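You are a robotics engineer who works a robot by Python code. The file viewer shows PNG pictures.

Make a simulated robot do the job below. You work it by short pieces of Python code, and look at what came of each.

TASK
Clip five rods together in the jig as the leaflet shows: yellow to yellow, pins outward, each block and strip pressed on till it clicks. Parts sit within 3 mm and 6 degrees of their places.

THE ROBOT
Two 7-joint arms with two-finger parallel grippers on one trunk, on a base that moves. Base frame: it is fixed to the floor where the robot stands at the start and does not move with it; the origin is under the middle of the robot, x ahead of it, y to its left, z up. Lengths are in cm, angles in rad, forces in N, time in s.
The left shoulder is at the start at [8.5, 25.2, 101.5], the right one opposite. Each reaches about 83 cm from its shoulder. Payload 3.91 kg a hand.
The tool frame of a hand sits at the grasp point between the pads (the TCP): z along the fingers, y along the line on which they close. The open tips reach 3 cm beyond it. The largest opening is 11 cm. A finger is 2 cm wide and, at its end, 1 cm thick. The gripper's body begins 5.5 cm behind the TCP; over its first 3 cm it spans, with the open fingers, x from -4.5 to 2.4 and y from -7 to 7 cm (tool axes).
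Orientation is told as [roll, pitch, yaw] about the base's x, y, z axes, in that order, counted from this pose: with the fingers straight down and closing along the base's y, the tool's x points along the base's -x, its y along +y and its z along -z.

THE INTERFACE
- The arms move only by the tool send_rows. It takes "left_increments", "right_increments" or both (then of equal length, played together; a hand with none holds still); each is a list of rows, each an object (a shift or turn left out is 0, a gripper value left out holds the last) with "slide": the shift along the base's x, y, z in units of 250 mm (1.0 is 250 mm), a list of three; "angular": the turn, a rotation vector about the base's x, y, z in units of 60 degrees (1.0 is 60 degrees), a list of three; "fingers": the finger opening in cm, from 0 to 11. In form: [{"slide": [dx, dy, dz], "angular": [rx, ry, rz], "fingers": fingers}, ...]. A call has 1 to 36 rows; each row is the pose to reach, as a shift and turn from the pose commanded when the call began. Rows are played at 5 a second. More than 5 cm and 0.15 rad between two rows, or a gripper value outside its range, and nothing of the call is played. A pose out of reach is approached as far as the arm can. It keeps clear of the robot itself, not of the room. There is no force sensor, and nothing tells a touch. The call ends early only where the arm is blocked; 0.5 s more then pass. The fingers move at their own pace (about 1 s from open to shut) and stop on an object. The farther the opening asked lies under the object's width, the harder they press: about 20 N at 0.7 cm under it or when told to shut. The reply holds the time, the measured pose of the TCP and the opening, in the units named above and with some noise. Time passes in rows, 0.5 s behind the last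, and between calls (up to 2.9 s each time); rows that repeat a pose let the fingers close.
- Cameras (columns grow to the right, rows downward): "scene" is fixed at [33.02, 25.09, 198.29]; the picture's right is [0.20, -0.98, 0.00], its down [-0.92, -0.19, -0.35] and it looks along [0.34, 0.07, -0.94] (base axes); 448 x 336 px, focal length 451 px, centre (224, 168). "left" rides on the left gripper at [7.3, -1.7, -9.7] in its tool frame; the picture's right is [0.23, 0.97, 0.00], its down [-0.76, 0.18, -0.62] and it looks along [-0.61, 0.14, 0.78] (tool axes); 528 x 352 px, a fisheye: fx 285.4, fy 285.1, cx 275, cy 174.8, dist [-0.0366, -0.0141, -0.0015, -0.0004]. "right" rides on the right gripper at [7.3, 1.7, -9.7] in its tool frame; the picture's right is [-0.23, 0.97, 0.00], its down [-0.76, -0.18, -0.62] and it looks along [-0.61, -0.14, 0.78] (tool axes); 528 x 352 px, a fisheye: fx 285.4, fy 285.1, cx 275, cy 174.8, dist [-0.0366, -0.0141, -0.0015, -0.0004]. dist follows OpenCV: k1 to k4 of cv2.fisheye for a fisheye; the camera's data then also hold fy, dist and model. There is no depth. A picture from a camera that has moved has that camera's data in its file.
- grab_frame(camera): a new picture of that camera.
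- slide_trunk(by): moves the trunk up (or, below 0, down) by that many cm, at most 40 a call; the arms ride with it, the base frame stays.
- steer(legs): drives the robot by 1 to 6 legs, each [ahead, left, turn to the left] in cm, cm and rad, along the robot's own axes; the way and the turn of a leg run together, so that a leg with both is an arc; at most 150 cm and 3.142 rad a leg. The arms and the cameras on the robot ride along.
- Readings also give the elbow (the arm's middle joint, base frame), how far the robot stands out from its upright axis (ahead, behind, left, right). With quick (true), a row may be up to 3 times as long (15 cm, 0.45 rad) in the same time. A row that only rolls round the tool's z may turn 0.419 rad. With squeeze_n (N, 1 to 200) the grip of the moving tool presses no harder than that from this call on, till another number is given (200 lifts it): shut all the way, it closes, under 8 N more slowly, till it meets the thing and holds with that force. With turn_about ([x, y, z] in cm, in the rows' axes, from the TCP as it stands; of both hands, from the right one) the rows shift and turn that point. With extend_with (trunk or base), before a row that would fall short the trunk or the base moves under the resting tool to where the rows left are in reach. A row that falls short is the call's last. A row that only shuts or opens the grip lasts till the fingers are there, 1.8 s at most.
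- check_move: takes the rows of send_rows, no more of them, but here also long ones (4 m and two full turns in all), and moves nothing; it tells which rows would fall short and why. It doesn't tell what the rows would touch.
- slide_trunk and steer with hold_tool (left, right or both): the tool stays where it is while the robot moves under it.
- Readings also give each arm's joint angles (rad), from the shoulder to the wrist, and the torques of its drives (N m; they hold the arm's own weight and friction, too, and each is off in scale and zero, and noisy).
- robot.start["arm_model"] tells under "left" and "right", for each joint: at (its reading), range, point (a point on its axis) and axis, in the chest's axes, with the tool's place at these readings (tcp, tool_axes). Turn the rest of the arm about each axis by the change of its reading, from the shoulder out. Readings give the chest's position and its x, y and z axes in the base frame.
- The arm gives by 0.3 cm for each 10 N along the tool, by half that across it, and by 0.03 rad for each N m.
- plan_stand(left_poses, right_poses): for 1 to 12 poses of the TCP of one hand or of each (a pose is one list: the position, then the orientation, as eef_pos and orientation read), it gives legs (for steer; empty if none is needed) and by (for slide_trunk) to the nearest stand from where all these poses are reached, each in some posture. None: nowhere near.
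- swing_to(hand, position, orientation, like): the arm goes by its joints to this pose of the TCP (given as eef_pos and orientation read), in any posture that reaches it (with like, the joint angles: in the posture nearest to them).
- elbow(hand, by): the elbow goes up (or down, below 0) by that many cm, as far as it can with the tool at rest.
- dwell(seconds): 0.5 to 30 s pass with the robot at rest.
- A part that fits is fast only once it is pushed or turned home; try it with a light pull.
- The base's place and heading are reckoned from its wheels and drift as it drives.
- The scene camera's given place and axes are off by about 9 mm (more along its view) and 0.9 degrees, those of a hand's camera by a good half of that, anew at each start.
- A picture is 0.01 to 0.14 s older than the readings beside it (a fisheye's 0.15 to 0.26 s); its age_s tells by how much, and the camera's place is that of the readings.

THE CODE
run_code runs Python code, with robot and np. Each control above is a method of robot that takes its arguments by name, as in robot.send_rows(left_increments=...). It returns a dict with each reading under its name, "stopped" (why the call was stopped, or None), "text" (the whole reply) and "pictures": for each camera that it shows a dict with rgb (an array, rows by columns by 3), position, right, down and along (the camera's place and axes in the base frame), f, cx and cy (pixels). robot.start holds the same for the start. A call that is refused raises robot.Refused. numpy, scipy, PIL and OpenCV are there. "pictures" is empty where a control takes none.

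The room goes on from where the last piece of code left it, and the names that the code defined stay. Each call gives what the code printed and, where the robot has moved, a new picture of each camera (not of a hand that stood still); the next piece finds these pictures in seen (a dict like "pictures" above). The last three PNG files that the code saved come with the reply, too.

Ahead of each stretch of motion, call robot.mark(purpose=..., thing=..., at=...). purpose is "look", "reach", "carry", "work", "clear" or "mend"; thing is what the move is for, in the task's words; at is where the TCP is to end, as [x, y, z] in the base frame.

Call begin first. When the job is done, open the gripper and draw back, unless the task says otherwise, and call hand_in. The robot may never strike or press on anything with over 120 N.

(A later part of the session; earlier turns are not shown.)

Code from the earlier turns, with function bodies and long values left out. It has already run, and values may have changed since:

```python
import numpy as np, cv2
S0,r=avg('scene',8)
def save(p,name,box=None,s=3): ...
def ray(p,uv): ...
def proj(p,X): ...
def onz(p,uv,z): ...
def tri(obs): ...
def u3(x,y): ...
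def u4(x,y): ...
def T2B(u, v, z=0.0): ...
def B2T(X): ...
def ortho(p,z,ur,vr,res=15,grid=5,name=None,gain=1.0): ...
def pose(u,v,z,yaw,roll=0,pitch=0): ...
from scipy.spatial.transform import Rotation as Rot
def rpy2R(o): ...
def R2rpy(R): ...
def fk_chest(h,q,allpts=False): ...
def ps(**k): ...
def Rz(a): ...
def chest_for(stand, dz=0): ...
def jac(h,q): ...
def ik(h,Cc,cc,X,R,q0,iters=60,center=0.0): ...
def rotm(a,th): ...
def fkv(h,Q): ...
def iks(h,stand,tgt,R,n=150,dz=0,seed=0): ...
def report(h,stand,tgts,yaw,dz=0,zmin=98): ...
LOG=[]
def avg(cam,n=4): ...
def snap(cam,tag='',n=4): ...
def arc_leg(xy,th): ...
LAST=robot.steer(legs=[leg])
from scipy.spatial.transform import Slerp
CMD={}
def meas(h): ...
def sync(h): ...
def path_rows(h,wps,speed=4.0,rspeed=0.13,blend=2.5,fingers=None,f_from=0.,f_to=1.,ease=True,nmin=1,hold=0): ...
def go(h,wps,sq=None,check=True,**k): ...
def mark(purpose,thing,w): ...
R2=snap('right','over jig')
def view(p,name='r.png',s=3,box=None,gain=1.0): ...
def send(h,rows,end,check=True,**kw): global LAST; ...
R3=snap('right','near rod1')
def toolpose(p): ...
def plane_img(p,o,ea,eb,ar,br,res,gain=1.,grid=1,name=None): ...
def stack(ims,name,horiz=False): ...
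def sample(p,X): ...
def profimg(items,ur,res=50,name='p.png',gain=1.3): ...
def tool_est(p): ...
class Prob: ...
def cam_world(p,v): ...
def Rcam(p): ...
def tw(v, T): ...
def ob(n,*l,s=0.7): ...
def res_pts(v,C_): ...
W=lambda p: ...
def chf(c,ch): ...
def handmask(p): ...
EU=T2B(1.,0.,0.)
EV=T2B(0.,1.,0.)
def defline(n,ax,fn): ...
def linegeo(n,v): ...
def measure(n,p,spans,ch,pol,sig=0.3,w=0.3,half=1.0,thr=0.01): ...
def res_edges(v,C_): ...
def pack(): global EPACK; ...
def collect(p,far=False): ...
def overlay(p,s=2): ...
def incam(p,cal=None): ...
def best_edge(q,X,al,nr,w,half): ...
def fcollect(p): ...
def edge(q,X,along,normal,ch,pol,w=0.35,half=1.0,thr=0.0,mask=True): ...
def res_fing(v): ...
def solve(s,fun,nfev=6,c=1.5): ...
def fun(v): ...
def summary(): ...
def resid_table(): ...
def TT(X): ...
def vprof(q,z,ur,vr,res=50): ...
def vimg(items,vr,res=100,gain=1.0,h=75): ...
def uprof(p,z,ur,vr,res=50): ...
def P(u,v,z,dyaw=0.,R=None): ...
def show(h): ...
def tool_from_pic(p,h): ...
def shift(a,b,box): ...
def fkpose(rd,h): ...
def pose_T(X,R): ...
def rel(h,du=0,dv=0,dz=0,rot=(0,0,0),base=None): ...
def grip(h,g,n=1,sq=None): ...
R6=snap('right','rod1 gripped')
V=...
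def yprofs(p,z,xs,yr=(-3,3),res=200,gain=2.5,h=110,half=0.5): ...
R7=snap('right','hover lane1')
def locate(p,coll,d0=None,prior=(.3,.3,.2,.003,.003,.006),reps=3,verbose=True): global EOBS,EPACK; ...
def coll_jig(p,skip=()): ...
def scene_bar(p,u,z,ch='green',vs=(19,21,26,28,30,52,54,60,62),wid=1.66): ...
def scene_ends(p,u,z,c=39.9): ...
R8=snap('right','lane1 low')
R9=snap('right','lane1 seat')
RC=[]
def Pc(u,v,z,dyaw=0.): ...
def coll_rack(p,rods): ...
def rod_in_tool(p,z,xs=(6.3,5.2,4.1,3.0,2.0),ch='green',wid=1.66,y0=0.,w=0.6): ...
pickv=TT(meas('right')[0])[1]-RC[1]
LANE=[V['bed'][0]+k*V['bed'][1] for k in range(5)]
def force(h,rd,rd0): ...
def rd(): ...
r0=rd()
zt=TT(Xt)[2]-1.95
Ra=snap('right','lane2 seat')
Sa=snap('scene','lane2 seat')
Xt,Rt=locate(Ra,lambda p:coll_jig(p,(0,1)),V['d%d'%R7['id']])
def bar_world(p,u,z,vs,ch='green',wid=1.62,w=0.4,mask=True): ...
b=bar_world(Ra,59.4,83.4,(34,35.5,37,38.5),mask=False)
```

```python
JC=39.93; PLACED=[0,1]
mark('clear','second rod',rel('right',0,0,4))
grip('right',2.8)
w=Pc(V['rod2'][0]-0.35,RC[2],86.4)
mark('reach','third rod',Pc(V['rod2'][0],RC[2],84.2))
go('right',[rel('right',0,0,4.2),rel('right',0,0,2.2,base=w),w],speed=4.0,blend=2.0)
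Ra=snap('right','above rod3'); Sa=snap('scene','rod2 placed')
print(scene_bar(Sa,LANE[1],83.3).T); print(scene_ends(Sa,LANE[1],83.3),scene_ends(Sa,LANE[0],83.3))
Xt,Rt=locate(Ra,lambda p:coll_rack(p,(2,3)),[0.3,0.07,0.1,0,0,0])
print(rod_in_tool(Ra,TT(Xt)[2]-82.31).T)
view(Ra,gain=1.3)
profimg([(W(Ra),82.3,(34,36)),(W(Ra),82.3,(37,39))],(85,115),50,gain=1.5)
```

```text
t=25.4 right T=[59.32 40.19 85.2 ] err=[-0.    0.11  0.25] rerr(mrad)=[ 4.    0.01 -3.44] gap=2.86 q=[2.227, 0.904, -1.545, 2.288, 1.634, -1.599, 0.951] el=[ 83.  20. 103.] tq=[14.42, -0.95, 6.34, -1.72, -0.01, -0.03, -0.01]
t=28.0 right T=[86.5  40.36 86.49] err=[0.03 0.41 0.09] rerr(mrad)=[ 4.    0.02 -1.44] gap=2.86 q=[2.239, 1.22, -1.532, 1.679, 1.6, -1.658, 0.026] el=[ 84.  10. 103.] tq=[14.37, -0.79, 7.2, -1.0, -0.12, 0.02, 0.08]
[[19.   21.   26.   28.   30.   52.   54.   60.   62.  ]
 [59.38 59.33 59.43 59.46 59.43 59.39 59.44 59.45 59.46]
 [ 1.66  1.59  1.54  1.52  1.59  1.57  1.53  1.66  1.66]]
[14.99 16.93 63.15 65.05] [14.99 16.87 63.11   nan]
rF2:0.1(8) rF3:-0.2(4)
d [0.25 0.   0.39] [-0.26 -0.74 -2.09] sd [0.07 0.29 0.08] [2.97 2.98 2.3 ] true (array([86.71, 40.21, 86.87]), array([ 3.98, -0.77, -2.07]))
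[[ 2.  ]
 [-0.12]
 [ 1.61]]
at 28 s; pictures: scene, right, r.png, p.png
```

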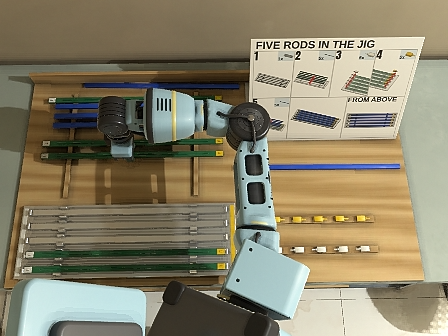

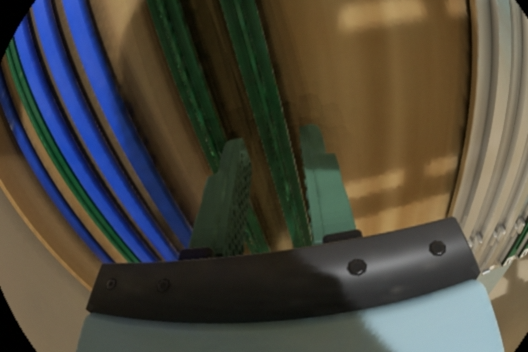

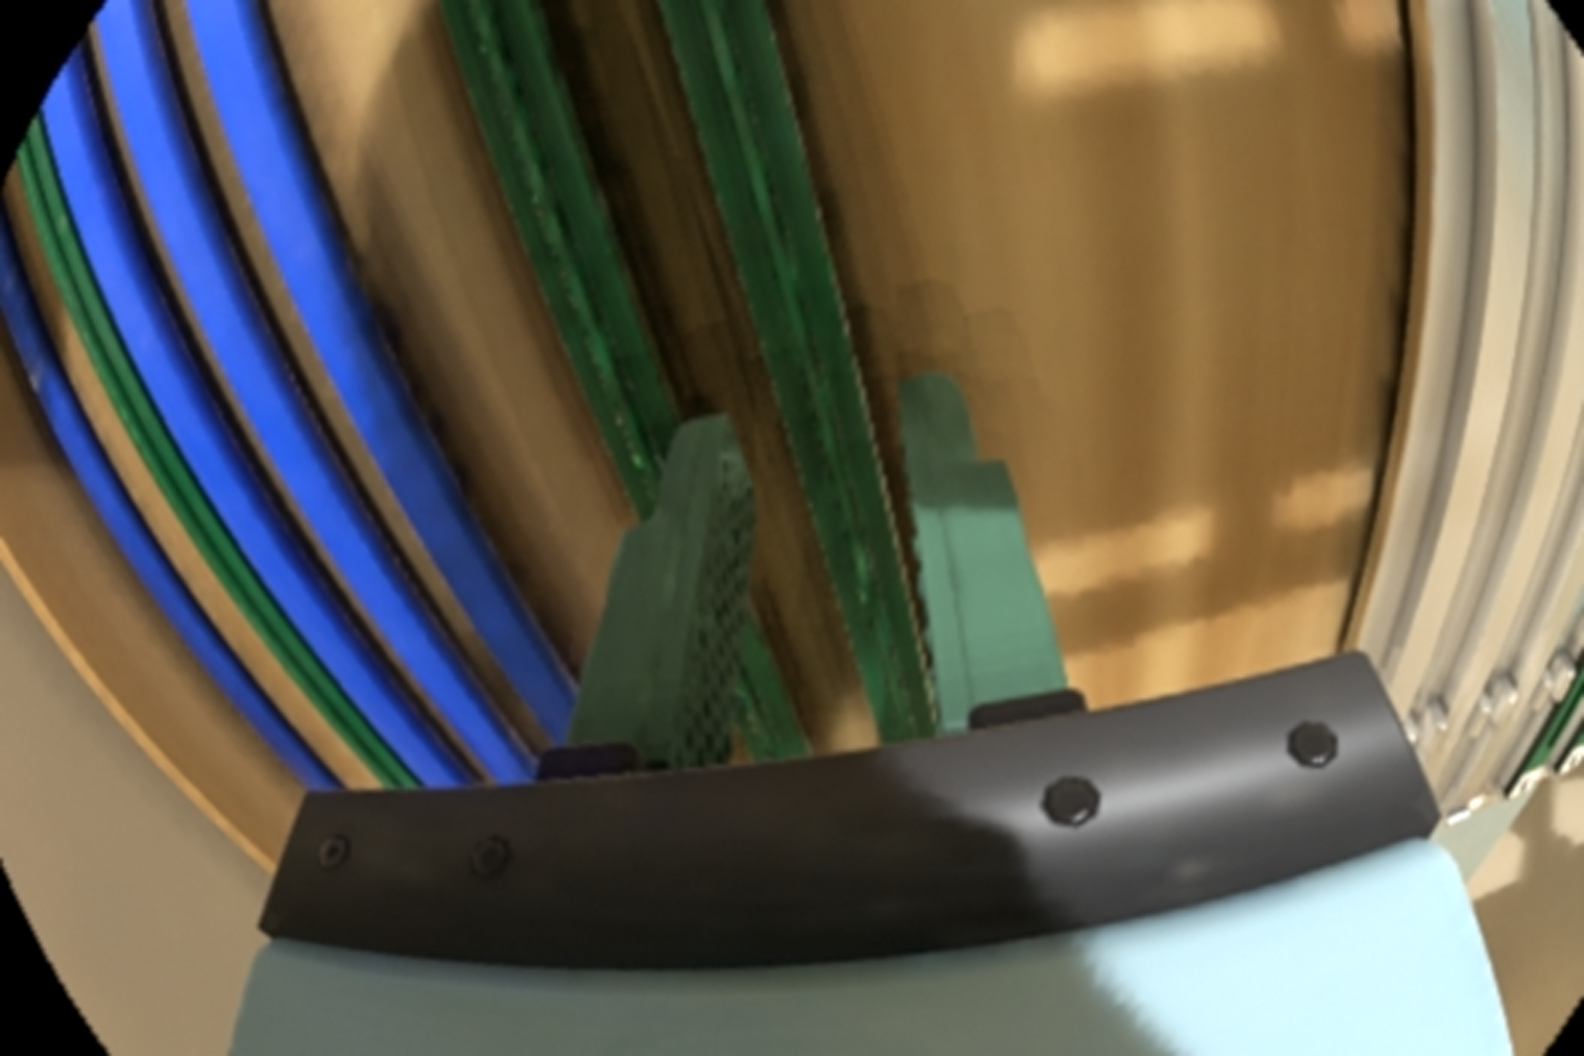

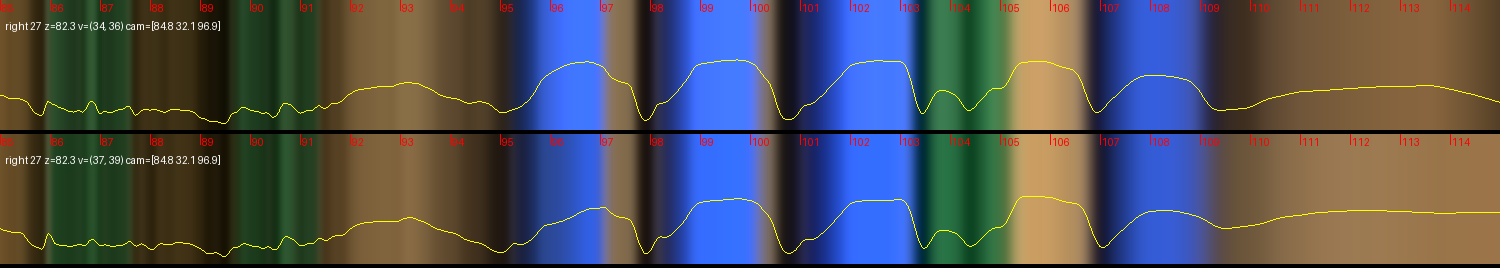

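```python
JC=39.96
def pick_rod(k,du,dv,name):
    global pickv
    go('right',[rel('right',du,dv,-2.25)],speed=1.5)
    grip('right',0.)
    p=snap('right',name+' gripped'); print(rod_in_tool(p,1.95).T)
    pickv=TT(meas('right')[0])[1]-RC[k]; print('pickv',pickv)
    assert 1.4<LAST['right_finger_gap']<1.7
def hover_lane(k,name,lift=4.8):
    global r0
    w=Pc(LANE[k]-0.15,JC+pickv-0.05,86.7)
    mark('carry',name,rel('right',0,0,-1.5,base=w))
    go('right',[rel('right',0,0,lift),rel('right',0,0,2.2,base=w),w],speed=3.8,blend=2.0); r0=rd()
    return look_lane(k,'hover')
def look_lane(k,tag):
    p=snap('right',tag+' lane%d'%(k+1)); s=snap('scene',tag+' lane%d'%(k+1))
    Xt,Rt=locate(p,lambda p:coll_lane(p,k),V['d%d'%R7['id']]); zt=TT(Xt)[2]-1.95
    print(scene_bar(s,LANE[k],zt).T); e=scene_ends(s,LANE[k],zt); print(e,'centre',(e[1]+e[2])/2,'white-based',e[2]-23.11,'lane',LANE[k]); return p,s
ROD_AT={0:55.68,1:59.41}; RODZJ=83.28
for k in range(5):
    defline('jN%d'%k,'v',lambda v,k=k:(ROD_AT.get(k,LANE[k])-0.79,RODZJ,v['jyaw'][0])); defline('jF%d'%k,'v',lambda v,k=k:(ROD_AT.get(k,LANE[k])+0.79,RODZJ,v['jyaw'][0]))
def coll_lane(p,k):
    cu=TT(W(p)['position']); vs=np.arange(round(cu[1])+1.5,cu[1]+17,2.0)
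    for j in range(5):
        if j==k or abs(LANE[j]-cu[0])>11: continue
        if j in PLACED:
            if LANE[j]<cu[0]: measure('jN%d'%j,p,vs,'green',1,0.5,half=.7)
            else: measure('jF%d'%j,p,vs,'green',-1,0.5,half=.7)
        else:
            if LANE[j]<cu[0]: measure('bN%d'%j,p,vs,'lin',1,0.5,half=.7)
            else: measure('bF%d'%j,p,vs,'lin',-1,0.5,half=.7)
    measure('pN',p,vs,'lin',1,0.4,half=.7); measure('pF',p,vs,'wood',1,0.6,w=.4,half=.7)
    if cu[0]<65:
        for i in range(-3,0): measure('tu%d'%i,p,np.arange(40,96,10),'gray',0,0.3,w=1.0,half=4,thr=.012)
        measure('tv1',p,np.arange(-90,22,10),'gray',0,0.3,w=1.0,half=3,thr=.012)
pick_rod(2,0.1,-0.2,'rod3')
Ra,Sa=hover_lane(2,'third rod')
```

```text
t=29.2 right T=[86.51 39.82 84.17] err=[-0.06  0.06  0.02] rerr(mrad)=[ 4.    0.01 -3.44] gap=2.86 q=[2.194, 1.234, -1.543, 1.691, 1.58, -1.609, 0.024] el=[ 84.   9. 102.] tq=[13.5, -0.36, 7.59, -0.52, -0.14, 0.02, 0.0]
t=29.7 right T=[86.49 39.87 84.16] err=[-0.08  0.12  0.01] rerr(mrad)=[ 4.    0.02 -1.44] gap=1.57 q=[2.194, 1.234, -1.541, 1.691, 1.58, -1.611, 0.024] el=[ 84.   9. 102.] tq=[13.52, -0.31, 7.35, -1.12, -0.04, 0.0, -0.01]
[[ 3.    2.  ]
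 [-0.   -0.  ]
 [ 1.63  1.62]]
pickv -0.08443176626874305
t=32.2 right T=[62.74 39.87 86.84] err=[-0.24  0.05  0.14] rerr(mrad)=[ 2.    0.01 -3.44] gap=1.56 q=[2.258, 0.993, -1.52, 2.251, 1.677, -1.634, 0.827] el=[ 84.  17. 104.] tq=[13.42, -0.34, 6.8, -1.47, -0.17, 0.1, 0.02]
jN0:-0.0(7) jN1:-0.2(6) bF3:0.3(4) bF4:0.1(7) pN:0.1(7) pF:-0.3(8) tu-2:-0.2(3) tu-1:0.2(5) tv1:-0.0(6)
d [ 0.27 -0.02  0.52] [0.98 1.04 3.3 ] sd [0.04 0.18 0.01] [1.77 0.52 1.24] true (array([62.97, 39.87, 87.35]), array([3.14, 1.19, 0.97]))
[[21.   26.   28.   54.  ]
 [62.81 62.8  62.77 62.84]
 [ 1.68  1.62  1.73  1.57]]
[14.88 16.85 62.92 64.7 ] centre 39.8846504139815 white-based 39.810689658271706 lane 63.1269093018782
at 32 s; pictures: scene, right
```

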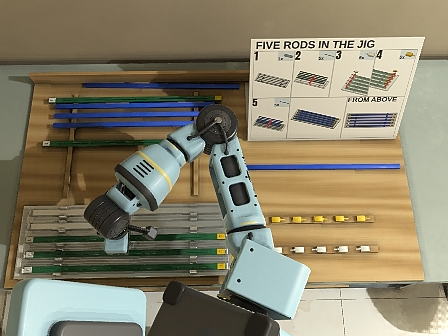

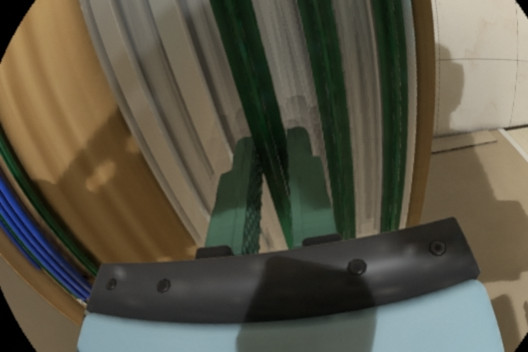

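```python
def path_rows(h,wps,speed=4.0,rspeed=0.13,blend=2.5,fingers=None,f_from=0.,ease=True,nmin=1,hold=0,settle=True):
    X0,R0=CMD[h]; Xs=[X0]+[np.array(w[0],float) for w in wps]; Rs=[R0]+[w[1] for w in wps]
    seg=[max(np.linalg.norm(Xs[i+1]-Xs[i]),Rot.from_matrix(Rs[i+1]@Rs[i].T).magnitude()*speed/rspeed,1e-6) for i in range(len(wps))]
    s=np.r_[0,np.cumsum(seg)]; L=s[-1]; Xs=np.array(Xs); sl=Slerp(s,Rot.from_matrix(Rs))
    def lin(t): return np.array([np.interp(t,s,Xs[:,k]) for k in range(3)])
    def at(t):
        for i in range(1,len(s)-1):
            b=min(blend,seg[i-1]/2,seg[i]/2)
            if abs(t-s[i])<b:
                a=(t-s[i]+b)/(2*b); return (1-a)**2*lin(s[i]-b)+2*a*(1-a)*Xs[i]+a*a*lin(s[i]+b)
        return lin(t)
    n=max(nmin,int(np.ceil(L/speed-1e-6)))
    if ease and n>=2:
        w=np.r_[0.4,0.8,np.ones(max(n-2,0)),0.6,0.22] if n>3 else np.r_[0.5,np.ones(n-1),0.5]
    else: w=np.ones(n)
    if settle: w=np.r_[w,0.03,0.004] if L/w.sum()*w[-1]>0.3 else np.r_[w,0.01]
    ts=np.minimum(np.cumsum(w)/w.sum()*L,L); rows=[]
    for i,t in enumerate(ts):
        row=dict(slide=[float(a) for a in (at(t)-X0)/25],angular=[float(a) for a in (sl(t)*Rot.from_matrix(R0).inv()).as_rotvec()/(np.pi/3)])
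        if fingers is not None and t/L>=f_from-1e-9: row['fingers']=float(fingers)
        rows.append(row)
    rows+= [dict(rows[-1]) for i in range(hold)]
    return rows,(Xs[-1],Rs[-1])
go('right',[rel('right',0.1,0.0,-0.5),rel('right',0.1,0.0,-1.85)],speed=0.7,blend=0.3)
print(force('right',LAST,r0))
Ra,Sa=look_lane(2,'seat'); print(rod_in_tool(Ra,1.95).T)
```

```text
t=33.5 right T=[62.96 39.9  85.66] err=[-0.12  0.08  0.81] rerr(mrad)=[ 5.01 -3.98 -2.45] gap=1.56 q=[2.231, 0.998, -1.531, 2.253, 1.642, -1.62, 0.822] el=[ 83.  17. 103.] tq=[8.66, -0.01, 2.71, -0.82, -0.45, 0.18, -0.04]
[-0.59 -0.93 14.96]
jN0:-0.0(6) jN1:-0.4(6) bF3:0.3(4) bF4:0.1(6) pN:0.2(7) pF:-0.2(7) tu-2:-0.0(3) tv1:-0.0(5)
d [ 0.12 -0.07 -0.05] [ 0.67 -0.1   1.9 ] sd [0.04 0.19 0.01] [1.84 0.68 1.42] true (array([63.05, 39.81, 85.61]), array([ 5.49, -4.42,  0.71]))
[[19.   21.   26.   28.   30.   52.   54.   60.   62.  ]
 [63.01 63.08 63.05 63.07 63.04 63.07 63.09 63.04 63.09]
 [ 1.69  1.62  1.69  1.67  1.56  1.68  1.7   1.59  1.55]]
[14.92 16.87 63.16 64.96] centre 40.014587905790414 white-based 40.04506567588634 lane 63.1269093018782
[[6.3  5.2  4.1  3.   2.  ]
 [0.02 0.02 0.01 0.01 0.01]
 [1.61 1.61 1.61 1.59 1.6 ]]
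at 34 s; pictures: scene, right
```

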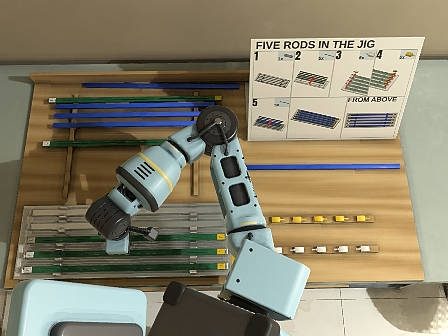

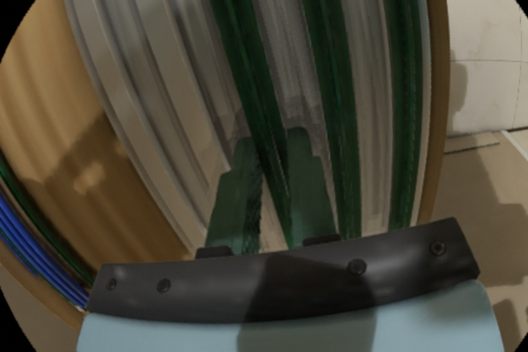

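```python
go('right',[rel('right',0.12,0.0,0.0)],speed=0.7,hold=1)
print(force('right',LAST,r0))
Ra,Sa=look_lane(2,'seat')
```

```text
t=34.2 right T=[62.97 39.9  85.66] err=[-0.23  0.08  0.81] rerr(mrad)=[ 3.   -0.99 -3.44] gap=1.56 q=[2.231, 0.998, -1.529, 2.25, 1.646, -1.618, 0.819] el=[ 83.  17. 103.] tq=[8.71, 0.31, 2.56, -1.81, -1.14, 0.13, -0.05]
[-3.08 -3.45 16.49]
jN0:-0.0(6) jN1:-0.4(6) bF3:0.3(4) bF4:0.1(6) pN:0.2(7) pF:-0.2(7) tu-2:-0.1(3) tu-1:1.4(1) tv1:-0.0(5)
d [ 0.05 -0.06 -0.04] [0.99 1.82 3.33] sd [0.04 0.19 0.01] [1.83 0.67 1.41] true (array([63.07, 39.82, 85.62]), array([4.32, 0.45, 1.03]))
[[19.   21.   26.   28.   30.   52.   54.   60.   62.  ]
 [63.06 63.09 63.07 63.07 63.05 63.08 63.08 63.05 63.09]
 [ 1.62  1.6   1.73  1.65  1.56  1.67  1.69  1.55  1.55]]
[14.92 16.87 63.16 64.95] centre 40.01641757999311 white-based 40.04861428157512 lane 63.1269093018782
at 34 s; pictures: scene
```

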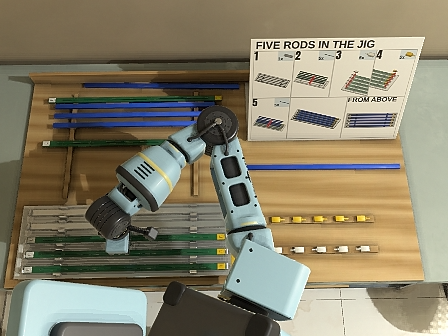

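```python
mark('clear','third rod',rel('right',0,0,4))
go('right',[rel('right',-0.08,0,0.45)],speed=0.3,ease=False,settle=False,fingers=2.8,hold=1)
Rb=snap('right','rod3 released'); print(rod_in_tool(Rb,TT(meas('right')[0])[2]-83.28).T)
PLACED=[0,1,2]
w=Pc(V['rod3'][0]-0.25,RC[3]-0.1,86.4)
mark('reach','fourth rod',Pc(V['rod3'][0],RC[3],84.7))
go('right',[rel('right',0,0,3.8),rel('right',0,0,2.2,base=w),w],speed=4.0,blend=2.0)
Ra=snap('right','above rod4'); Sa=snap('scene','rod3 placed')
print(scene_bar(Sa,LANE[2],83.3).T); print(scene_ends(Sa,LANE[2],83.3))
print(rod_in_tool(Ra,TT(meas('right')[0])[2]-82.31).T)
view(Ra,gain=1.3)
profimg([(W(Ra),82.3,(34,36)),(W(Ra),82.3,(37,39))],(88,112),65,gain=1.5)
```

```text
t=35.0 right T=[63.03 39.98 85.31] err=[-0.09  0.16  0.01] rerr(mrad)=[ 3.   -0.99 -3.44] gap=2.85 q=[2.225, 1.002, -1.532, 2.253, 1.639, -1.616, 0.82] el=[ 84.  17. 103.] tq=[14.7, -0.22, 6.72, -0.94, -0.05, -0.04, 0.03]
[[6.3  5.2  4.1  3.   2.  ]
 [0.06 0.05 0.05 0.05 0.04]
 [1.62 1.63 1.63 1.6  1.62]]
t=37.6 right T=[90.25 39.89 86.46] err=[-0.04  0.05  0.06] rerr(mrad)=[ 3.    1.01 -2.44] gap=2.85 q=[2.215, 1.21, -1.501, 1.543, 1.58, -1.672, -0.101] el=[ 84.  10. 102.] tq=[15.68, -0.49, 7.63, -0.75, -0.14, 0.03, 0.02]
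[[19.   21.   26.   28.   30.   52.   54.   60.   62.  ]
 [63.1  63.11 63.14 63.18 63.13 63.19 63.16 63.15 63.17]
 [ 1.69  1.72  1.67  1.69  1.56  1.65  1.75  1.55  1.53]]
[14.95 16.87 63.09 65.03]
[[ 6.3   5.2   3.    2.  ]
 [-0.04 -0.04 -0.1  -0.1 ]
 [ 1.72  1.71  1.6   1.59]]
at 38 s; pictures: scene, right, r.png, p.png
```

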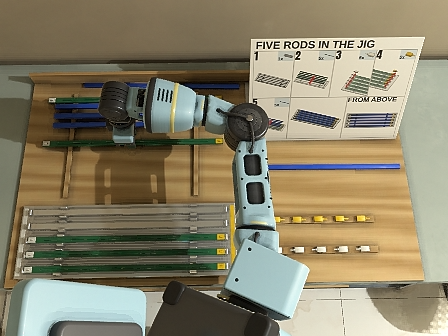

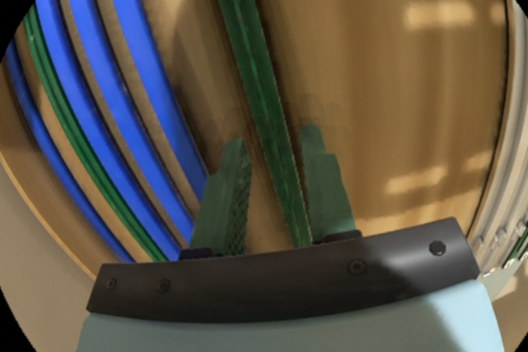

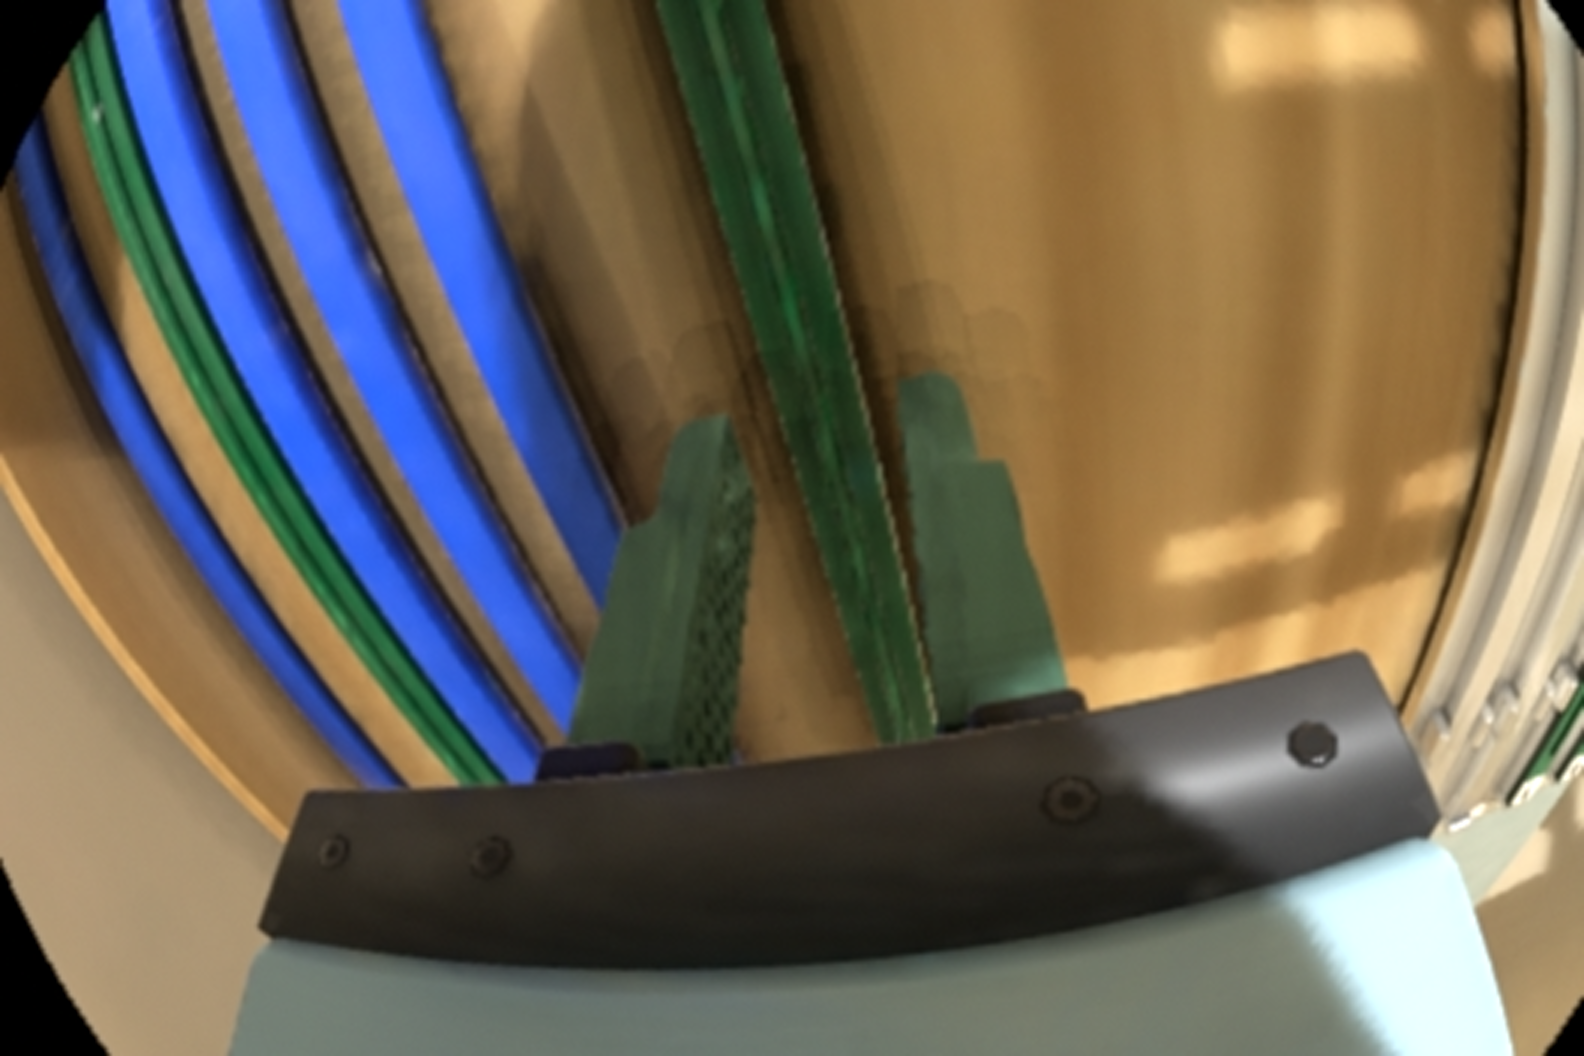

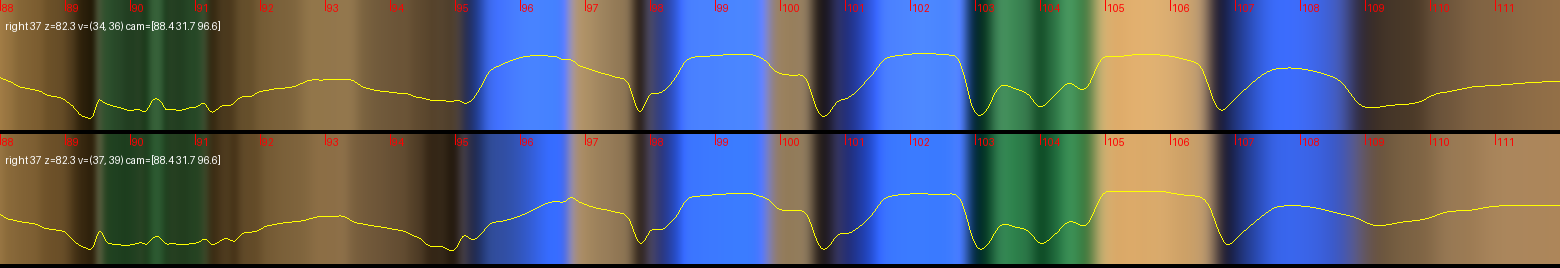

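```python
ROD_AT[2]=63.13
go('right',[rel('right',0.1,0.03,-1.8)],speed=1.2,settle=False)
grip('right',0.)
RZ=TT(meas('right')[0])[2]-82.31
p=snap('right','rod4 gripped'); print(RZ,rod_in_tool(p,RZ).T)
pickv=TT(meas('right')[0])[1]-RC[3]; print('pickv',pickv)
assert 1.4<LAST['right_finger_gap']<1.7
def look_lane(k,tag):
    p=snap('right',tag+' lane%d'%(k+1)); s=snap('scene',tag+' lane%d'%(k+1))
    Xt,Rt=locate(p,lambda p:coll_lane(p,k),[0.15,0.03,0,0,0,0]); zt=TT(Xt)[2]-RZ
    print(scene_bar(s,LANE[k],zt).T); e=scene_ends(s,LANE[k],zt); print(e,'centre',(e[1]+e[2])/2,'white-based',e[2]-23.11,'lane',LANE[k],'rod top',zt); print(rod_in_tool(p,RZ).T); return p,s
def hover_lane(k,name,lift=4.6,z=87.0):
    global r0
    w=Pc(LANE[k]-0.08,JC+pickv-0.05,z)
    mark('carry',name,rel('right',0,0,-1.4,base=w))
    go('right',[rel('right',0,0,lift),rel('right',0,0,2.2,base=w),w],speed=3.8,blend=2.0); r0=rd()
    return look_lane(k,'hover')
Ra,Sa=hover_lane(3,'fourth rod')
```

```text
t=38.6 right T=[90.44 40.02 84.74] err=[0.05 0.15 0.14] rerr(mrad)=[ 3.   -0.99 -3.44] gap=2.85 q=[2.178, 1.211, -1.508, 1.546, 1.567, -1.632, -0.099] el=[ 85.  10. 102.] tq=[14.74, -0.13, 7.27, -0.46, -0.05, 0.08, -0.02]
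t=39.2 right T=[90.44 40.02 84.75] err=[0.05 0.15 0.15] rerr(mrad)=[ 3.   -0.99 -2.44] gap=1.57 q=[2.178, 1.211, -1.508, 1.546, 1.567, -1.632, -0.099] el=[ 85.  10. 102.] tq=[14.88, -0.11, 7.41, -1.03, -0.1, 0.03, 0.0]
2.4399999999999977 [[ 5.2   4.1   3.    2.  ]
 [-0.01 -0.02 -0.02  0.  ]
 [ 1.65  1.63  1.63  1.67]]
pickv 0.07686476024357347
t=42.3 right T=[66.72 40.21 87.06] err=[-0.03  0.22  0.06] rerr(mrad)=[ 3.   -0.99 -3.44] gap=1.56 q=[2.278, 1.066, -1.525, 2.182, 1.682, -1.649, 0.686] el=[ 84.  15. 103.] tq=[13.53, -0.59, 7.03, -1.33, -0.03, -0.06, 0.0]
jN0:0.0(7) jN1:-0.1(7) jN2:0.1(6) bF4:0.2(4) pN:0.0(7) pF:-0.3(5) tu-2:0.1(2) tv1:-0.0(3)
d [ 0.15 -0.03 -0.  ] [0.16 2.02 2.95] sd [0.05 0.22 0.02] [1.89 0.78 1.43] true (array([66.9 , 40.15, 87.08]), array([3.33, 0.64, 1.9 ]))
[[19.   21.   26.   28.   30.   52.   54.   60.   62.  ]
 [66.87 66.83 66.78 66.89 66.95 66.77 66.79 66.92 66.9 ]
 [ 1.8   1.89  1.82  1.63  1.58  1.79  1.75  1.66  1.73]]
[15.09 17.06 63.3  65.22] centre 40.17985227011396 white-based 40.19205088296153 lane 66.82892947671269 rod top 84.63709316921077
[[6.3  5.2  4.1  3.   2.  ]
 [0.02 0.02 0.02 0.01 0.01]
 [1.62 1.62 1.61 1.61 1.61]]
at 42 s; pictures: scene, right
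```

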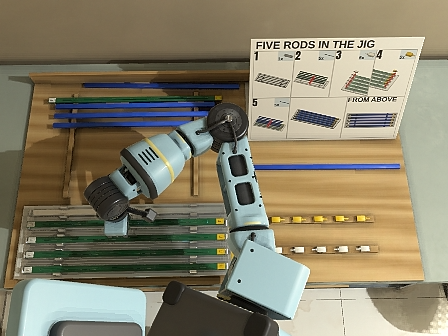

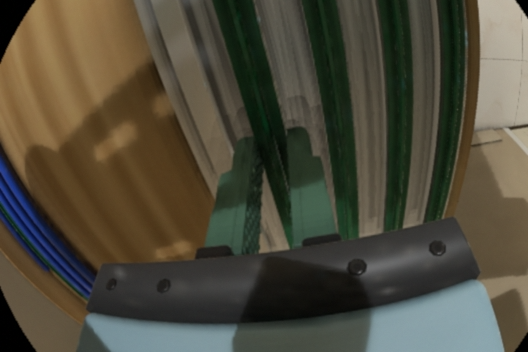

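```python
go('right',[rel('right',-0.02,-0.2,-0.45),rel('right',-0.02,-0.2,-1.45)],speed=0.7,blend=0.3)
print(force('right',LAST,r0))
Ra,Sa=look_lane(3,'seat')
```

```text
t=43.4 right T=[66.62 39.97 85.75] err=[-0.11  0.18  0.2 ] rerr(mrad)=[ 6.    0.02 -1.44] gap=1.56 q=[2.25, 1.075, -1.536, 2.199, 1.649, -1.625, 0.691] el=[ 84.  15. 103.] tq=[13.53, -1.08, 6.5, -1.14, 0.11, -0.31, -0.05]
[0.17 1.19 0.18]
jN0:0.3(7) jN1:-0.2(7) jN2:-0.2(5) bF4:0.3(4) pN:0.1(7) pF:-0.0(5) tu-1:-0.1(5) tv1:-0.0(4)
d [ 0.13 -0.24  0.21] [-3.95 -5.51 -0.51] sd [0.05 0.22 0.01] [1.78 0.63 1.4 ] true (array([66.79, 39.69, 85.88]), array([ 2.68, -5.33, -1.38]))
[[19.   21.   26.   28.   30.   52.   54.   60.   62.  ]
 [66.68 66.77 66.75 66.73 66.75 66.82 66.74 66.75 66.8 ]
 [ 1.82  1.67  1.77  1.59  1.59  1.59  1.74  1.59  1.6 ]]
[14.85 16.82 63.02 64.93] centre 39.92088645816771 white-based 39.90821021433114 lane 66.82892947671269 rod top 83.44412906925844
[[6.3  5.2  4.1  3.   2.  ]
 [0.01 0.01 0.01 0.01 0.01]
 [1.61 1.6  1.6  1.59 1.61]]
at 43 s; pictures: scene, right
```

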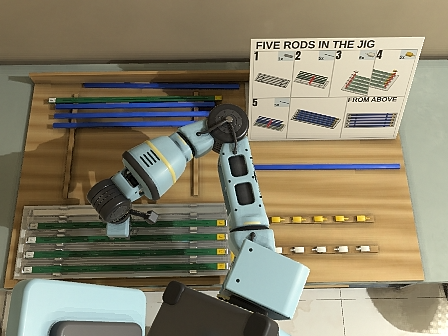

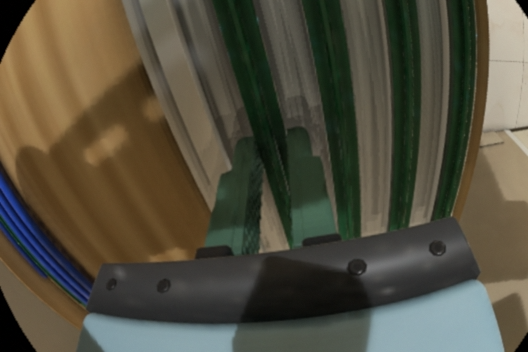

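```python
stack([ortho(W(S0),81.7,(72,110),(53,62),36,grid=2,gain=1.2),ortho(W(Sa),81.7,(72,110),(53,62),36,grid=2,gain=1.2),ortho(W(R2),81.7,(72,110),(53,62),36,grid=2,gain=1.5),ortho(W(R3),81.7,(72,110),(53,62),36,grid=2,gain=1.5),ortho(W(S0),81.7,(72,110),(20,27),36,grid=2,gain=1.4)],'a.png',True)
view(R3,'b.png',10,(190,200,330,262),1.5)
```

```text
at 43 s; pictures: a.png, b.png
```

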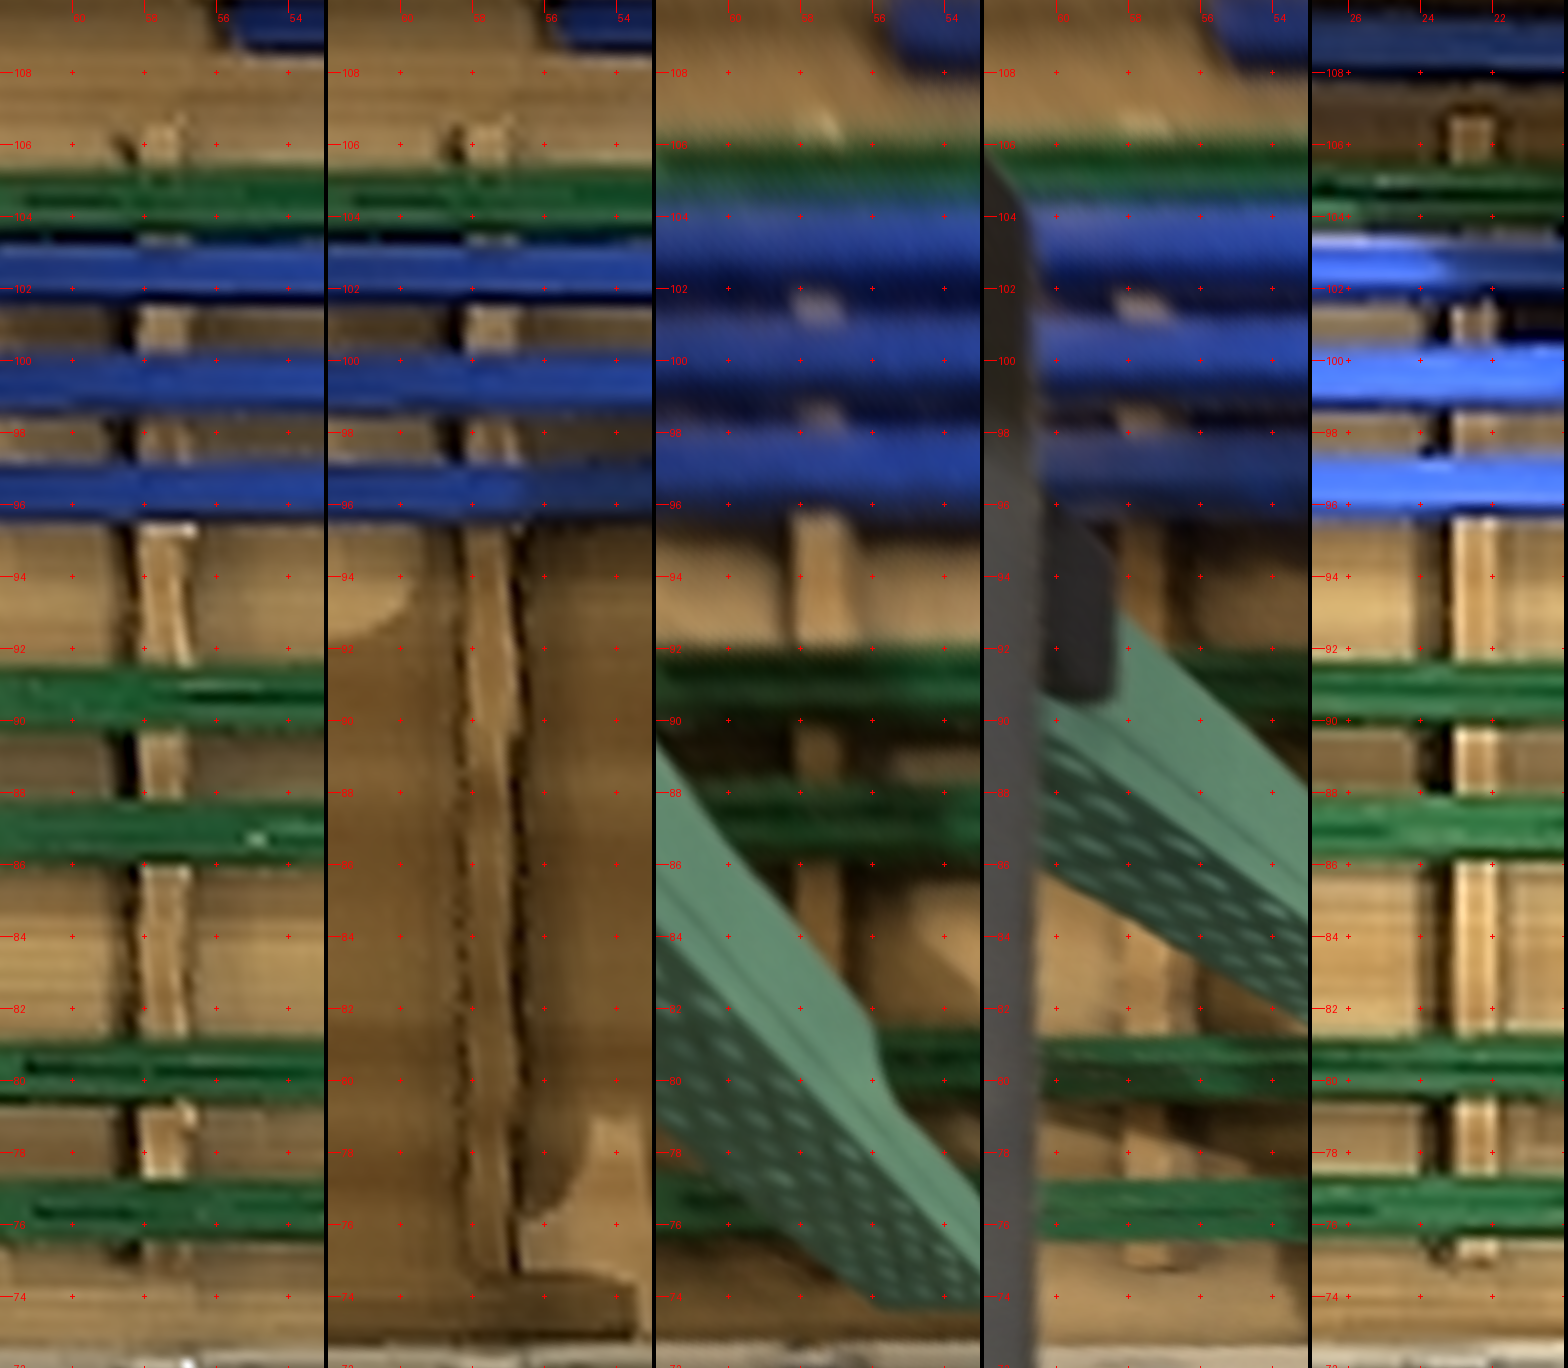

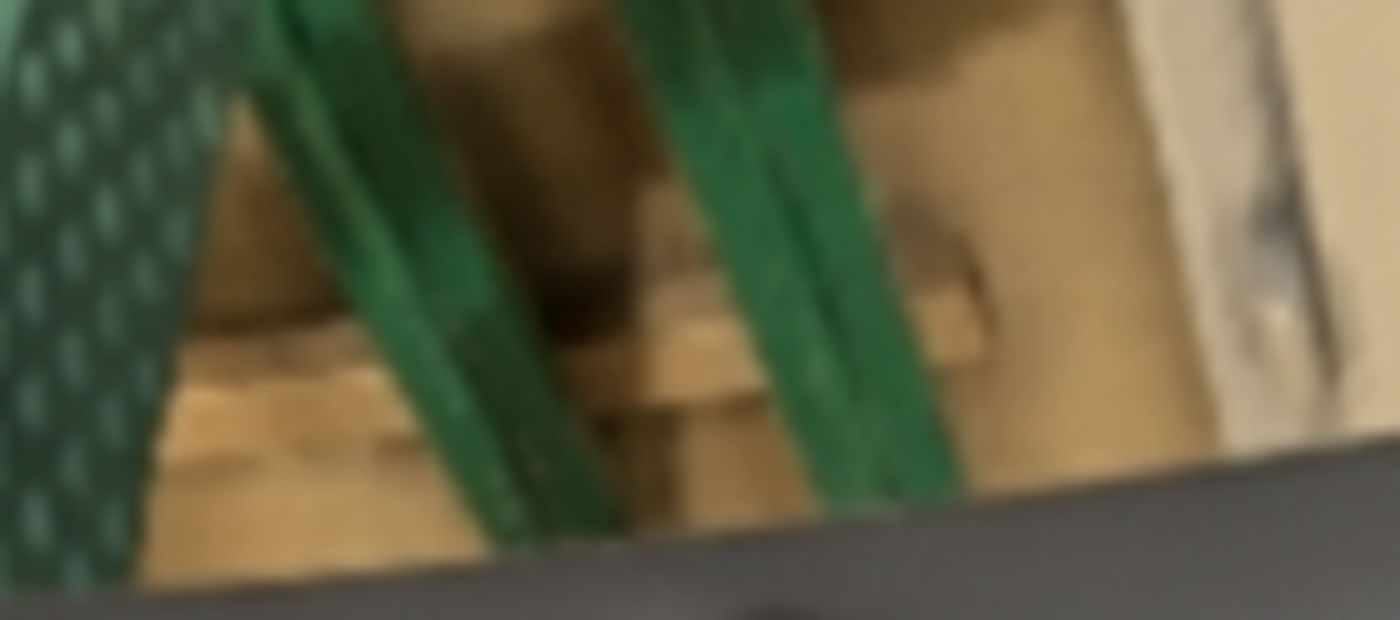

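```python
mark('clear','fourth rod',rel('right',0,0,4))
grip('right',2.8); PLACED=[0,1,2,3]
w=Pc(104.55,RC[4]-0.1,86.6)
rows,end=path_rows('right',[rel('right',0,0,3.6),rel('right',0,0,2.6,base=w),w,rel('right',0,0,-1.4,base=w),rel('right',1.4,0,-1.4,base=w),rel('right',1.0,0,-2,base=w)],speed=4.0,blend=2.0)
print(robot.check_move(right_increments=rows)['text'])
mark('reach','fifth rod',rel('right',0,0,-1.2,base=w))
go('right',[rel('right',0,0,3.6),rel('right',0,0,2.6,base=w),w],speed=4.2,blend=2.0,fingers=0.3,f_from=0.25)
Ra=snap('right','above rod5'); Sa=snap('scene','rod4 placed'); r0=rd()
print(scene_bar(Sa,LANE[3],83.3).T); print(scene_ends(Sa,LANE[3],83.3))
view(Ra,gain=1.3)
profimg([(W(Ra),82.3,(33,35)),(W(Ra),82.3,(36,38))],(94,114),75,gain=1.5)
```

```text
t=44.0 right T=[66.62 39.98 85.73] err=[-0.11  0.19  0.18] rerr(mrad)=[-2.    0.99 -2.44] gap=2.86 q=[2.25, 1.072, -1.538, 2.192, 1.653, -1.63, 0.689] el=[ 84.  15. 103.] tq=[14.52, -1.32, 6.74, -1.5, 0.01, -0.12, -0.03]
every row is in reach
t=47.3 right T=[104.53  39.94  86.72] err=[-0.02  0.09  0.12] rerr(mrad)=[-0.    1.   -0.44] gap=0.3 q=[2.272, 0.967, -1.571, 0.738, 1.548, -1.66, -0.667] el=[ 83.  18. 103.] tq=[17.99, -1.55, 5.06, -1.12, -0.09, 0.04, 0.04]
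[[19.   21.   26.   28.   30.   52.   54.   60.   62.  ]
 [66.74 66.85 66.78 66.76 66.77 66.85 66.79 66.78 66.82]
 [ 1.78  1.57  1.76  1.6   1.61  1.63  1.79  1.6   1.65]]
[  nan 16.81 63.02 64.92]
at 47 s; pictures: scene, right, r.png, p.png
```

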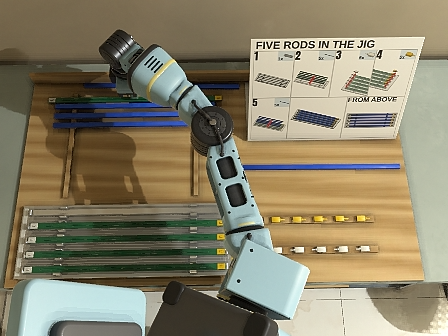

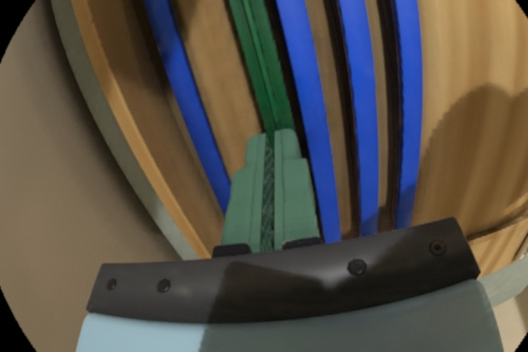

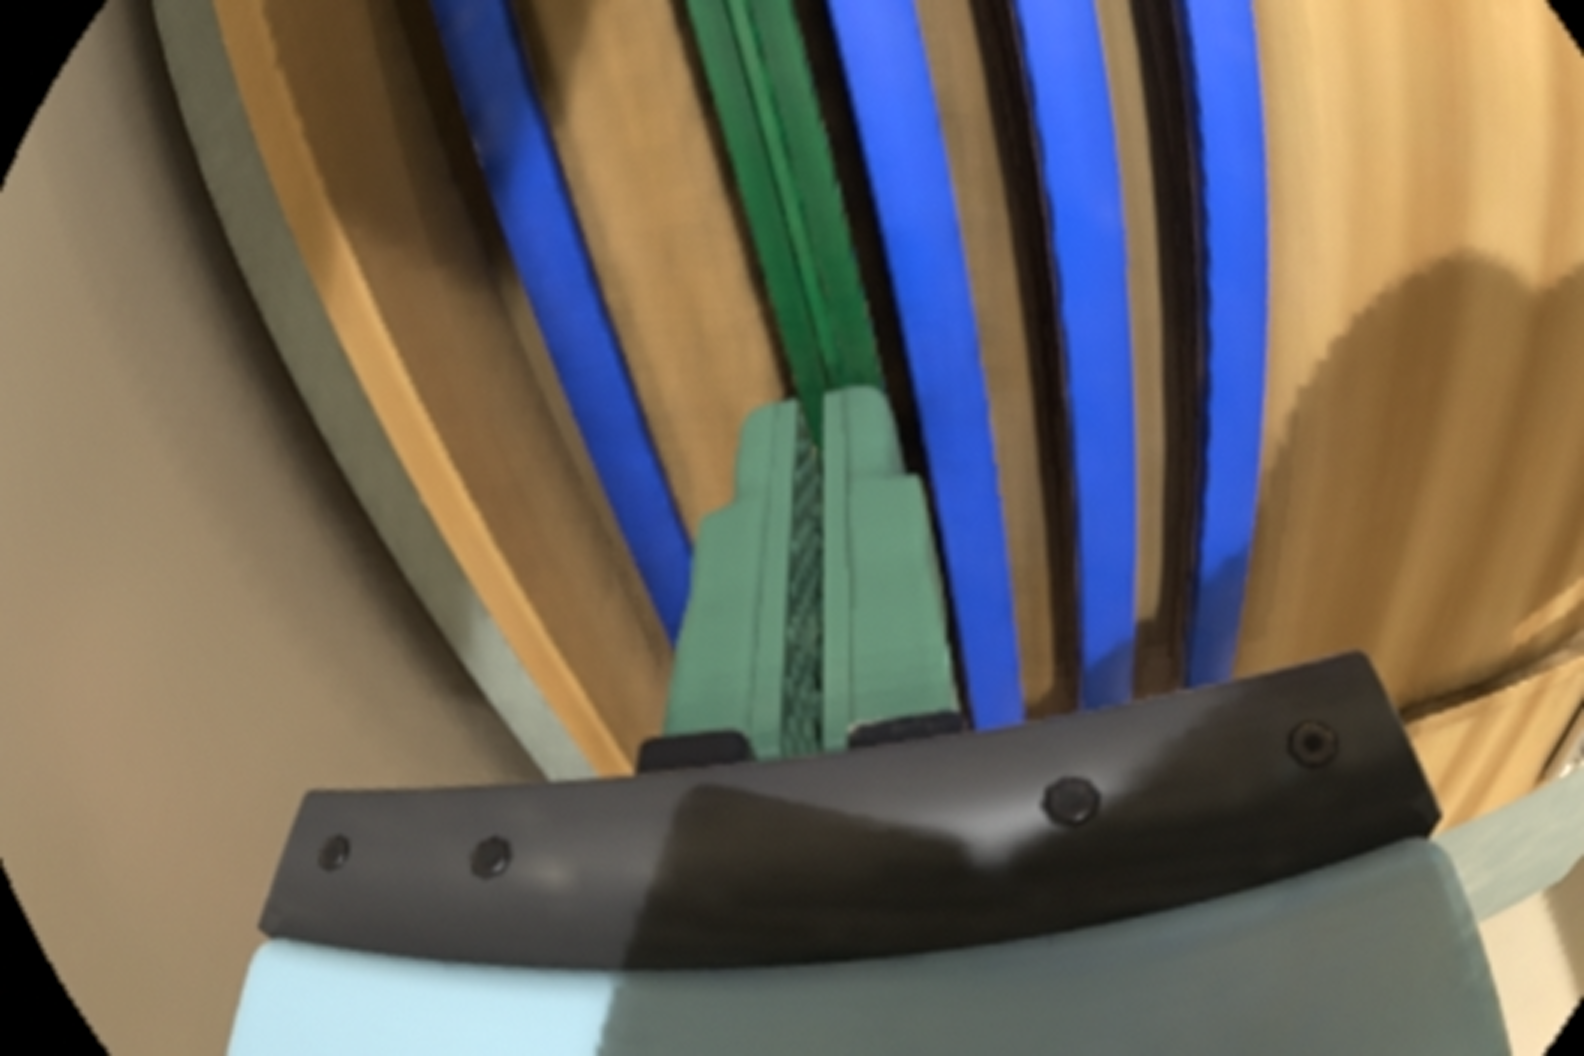

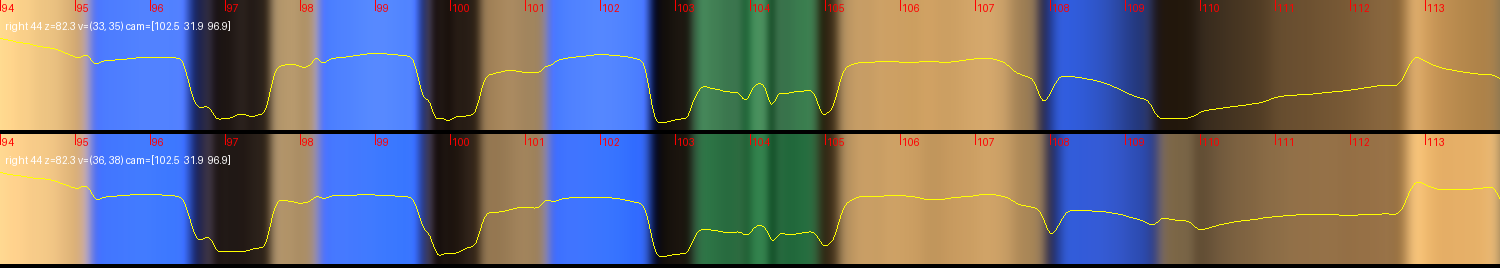

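```python
ROD_AT[3]=66.8
print(rod_in_tool(Ra,86.72-82.31,y0=0.48).T)
go('right',[rel('right',-0.1,0,-1.5)],speed=0.7)
print(force('right',LAST,r0))
Rb=snap('right','touch rod5')
print(rod_in_tool(Rb,3.12,y0=0.4).T)
```

```text
[[6.3  5.2  4.1  3.   2.  ]
 [0.39 0.4  0.39 0.38 0.39]
 [1.67 1.68 1.69 1.67 1.7 ]]
t=48.4 right T=[104.44  39.95  85.65] err=[-0.01  0.1   0.55] rerr(mrad)=[ 0.   -1.   -2.44] gap=0.27 q=[2.244, 0.974, -1.564, 0.747, 1.55, -1.637, -0.661] el=[ 83.  18. 102.] tq=[15.25, -0.91, 4.06, -0.3, 0.06, -0.12, 0.02]
[1.13 0.58 5.04]
[[6.3  5.2  4.1  3.   2.  ]
 [0.36 0.37 0.37 0.36 0.37]
 [1.66 1.67 1.67 1.67 1.68]]
at 48 s; pictures: scene, right
```

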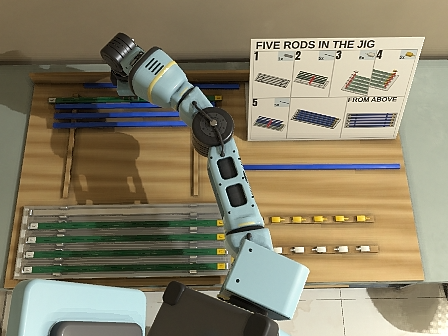

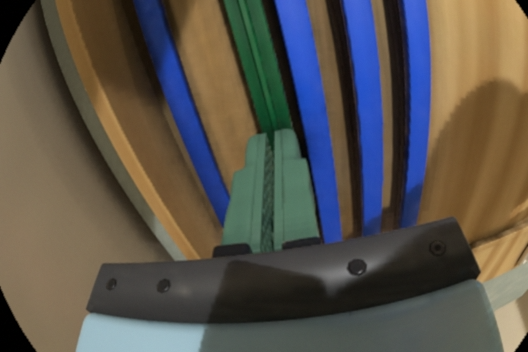

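```python
mark('work','fifth rod',rel('right',1.0,0,0.5))
go('right',[rel('right',1.05,0,0.05)],speed=0.3)
print(force('right',LAST,r0))
Rb=snap('right','dragged rod5'); Sb=snap('scene','dragged rod5')
print(rod_in_tool(Rb,3.12,y0=0.4).T)
profimg([(W(Rb),82.3,(33,35)),(W(Rb),82.3,(36,38))],(94,114),75,gain=1.5)
stack([ortho(W(S0),82.3,(94,114),(8,72),24,grid=2,gain=1.3),ortho(W(Sb),82.3,(94,114),(8,72),24,grid=2,gain=1.3)],'a.png')
```

```text
t=49.9 right T=[105.29  39.95  85.48] err=[-0.21  0.1   0.33] rerr(mrad)=[-0.01  3.   -0.44] gap=0.35 q=[2.243, 0.925, -1.56, 0.634, 1.545, -1.639, -0.728] el=[ 83.  20. 103.] tq=[15.64, -0.37, 3.36, -0.71, -0.32, 0.23, 0.07]
[-1.54  0.38  5.15]
[[6.3  5.2  4.1  3.   2.  ]
 [0.41 0.41 0.4  0.39 0.37]
 [1.65 1.64 1.63 1.63 1.62]]
at 50 s; pictures: scene, right, p.png, a.png
```

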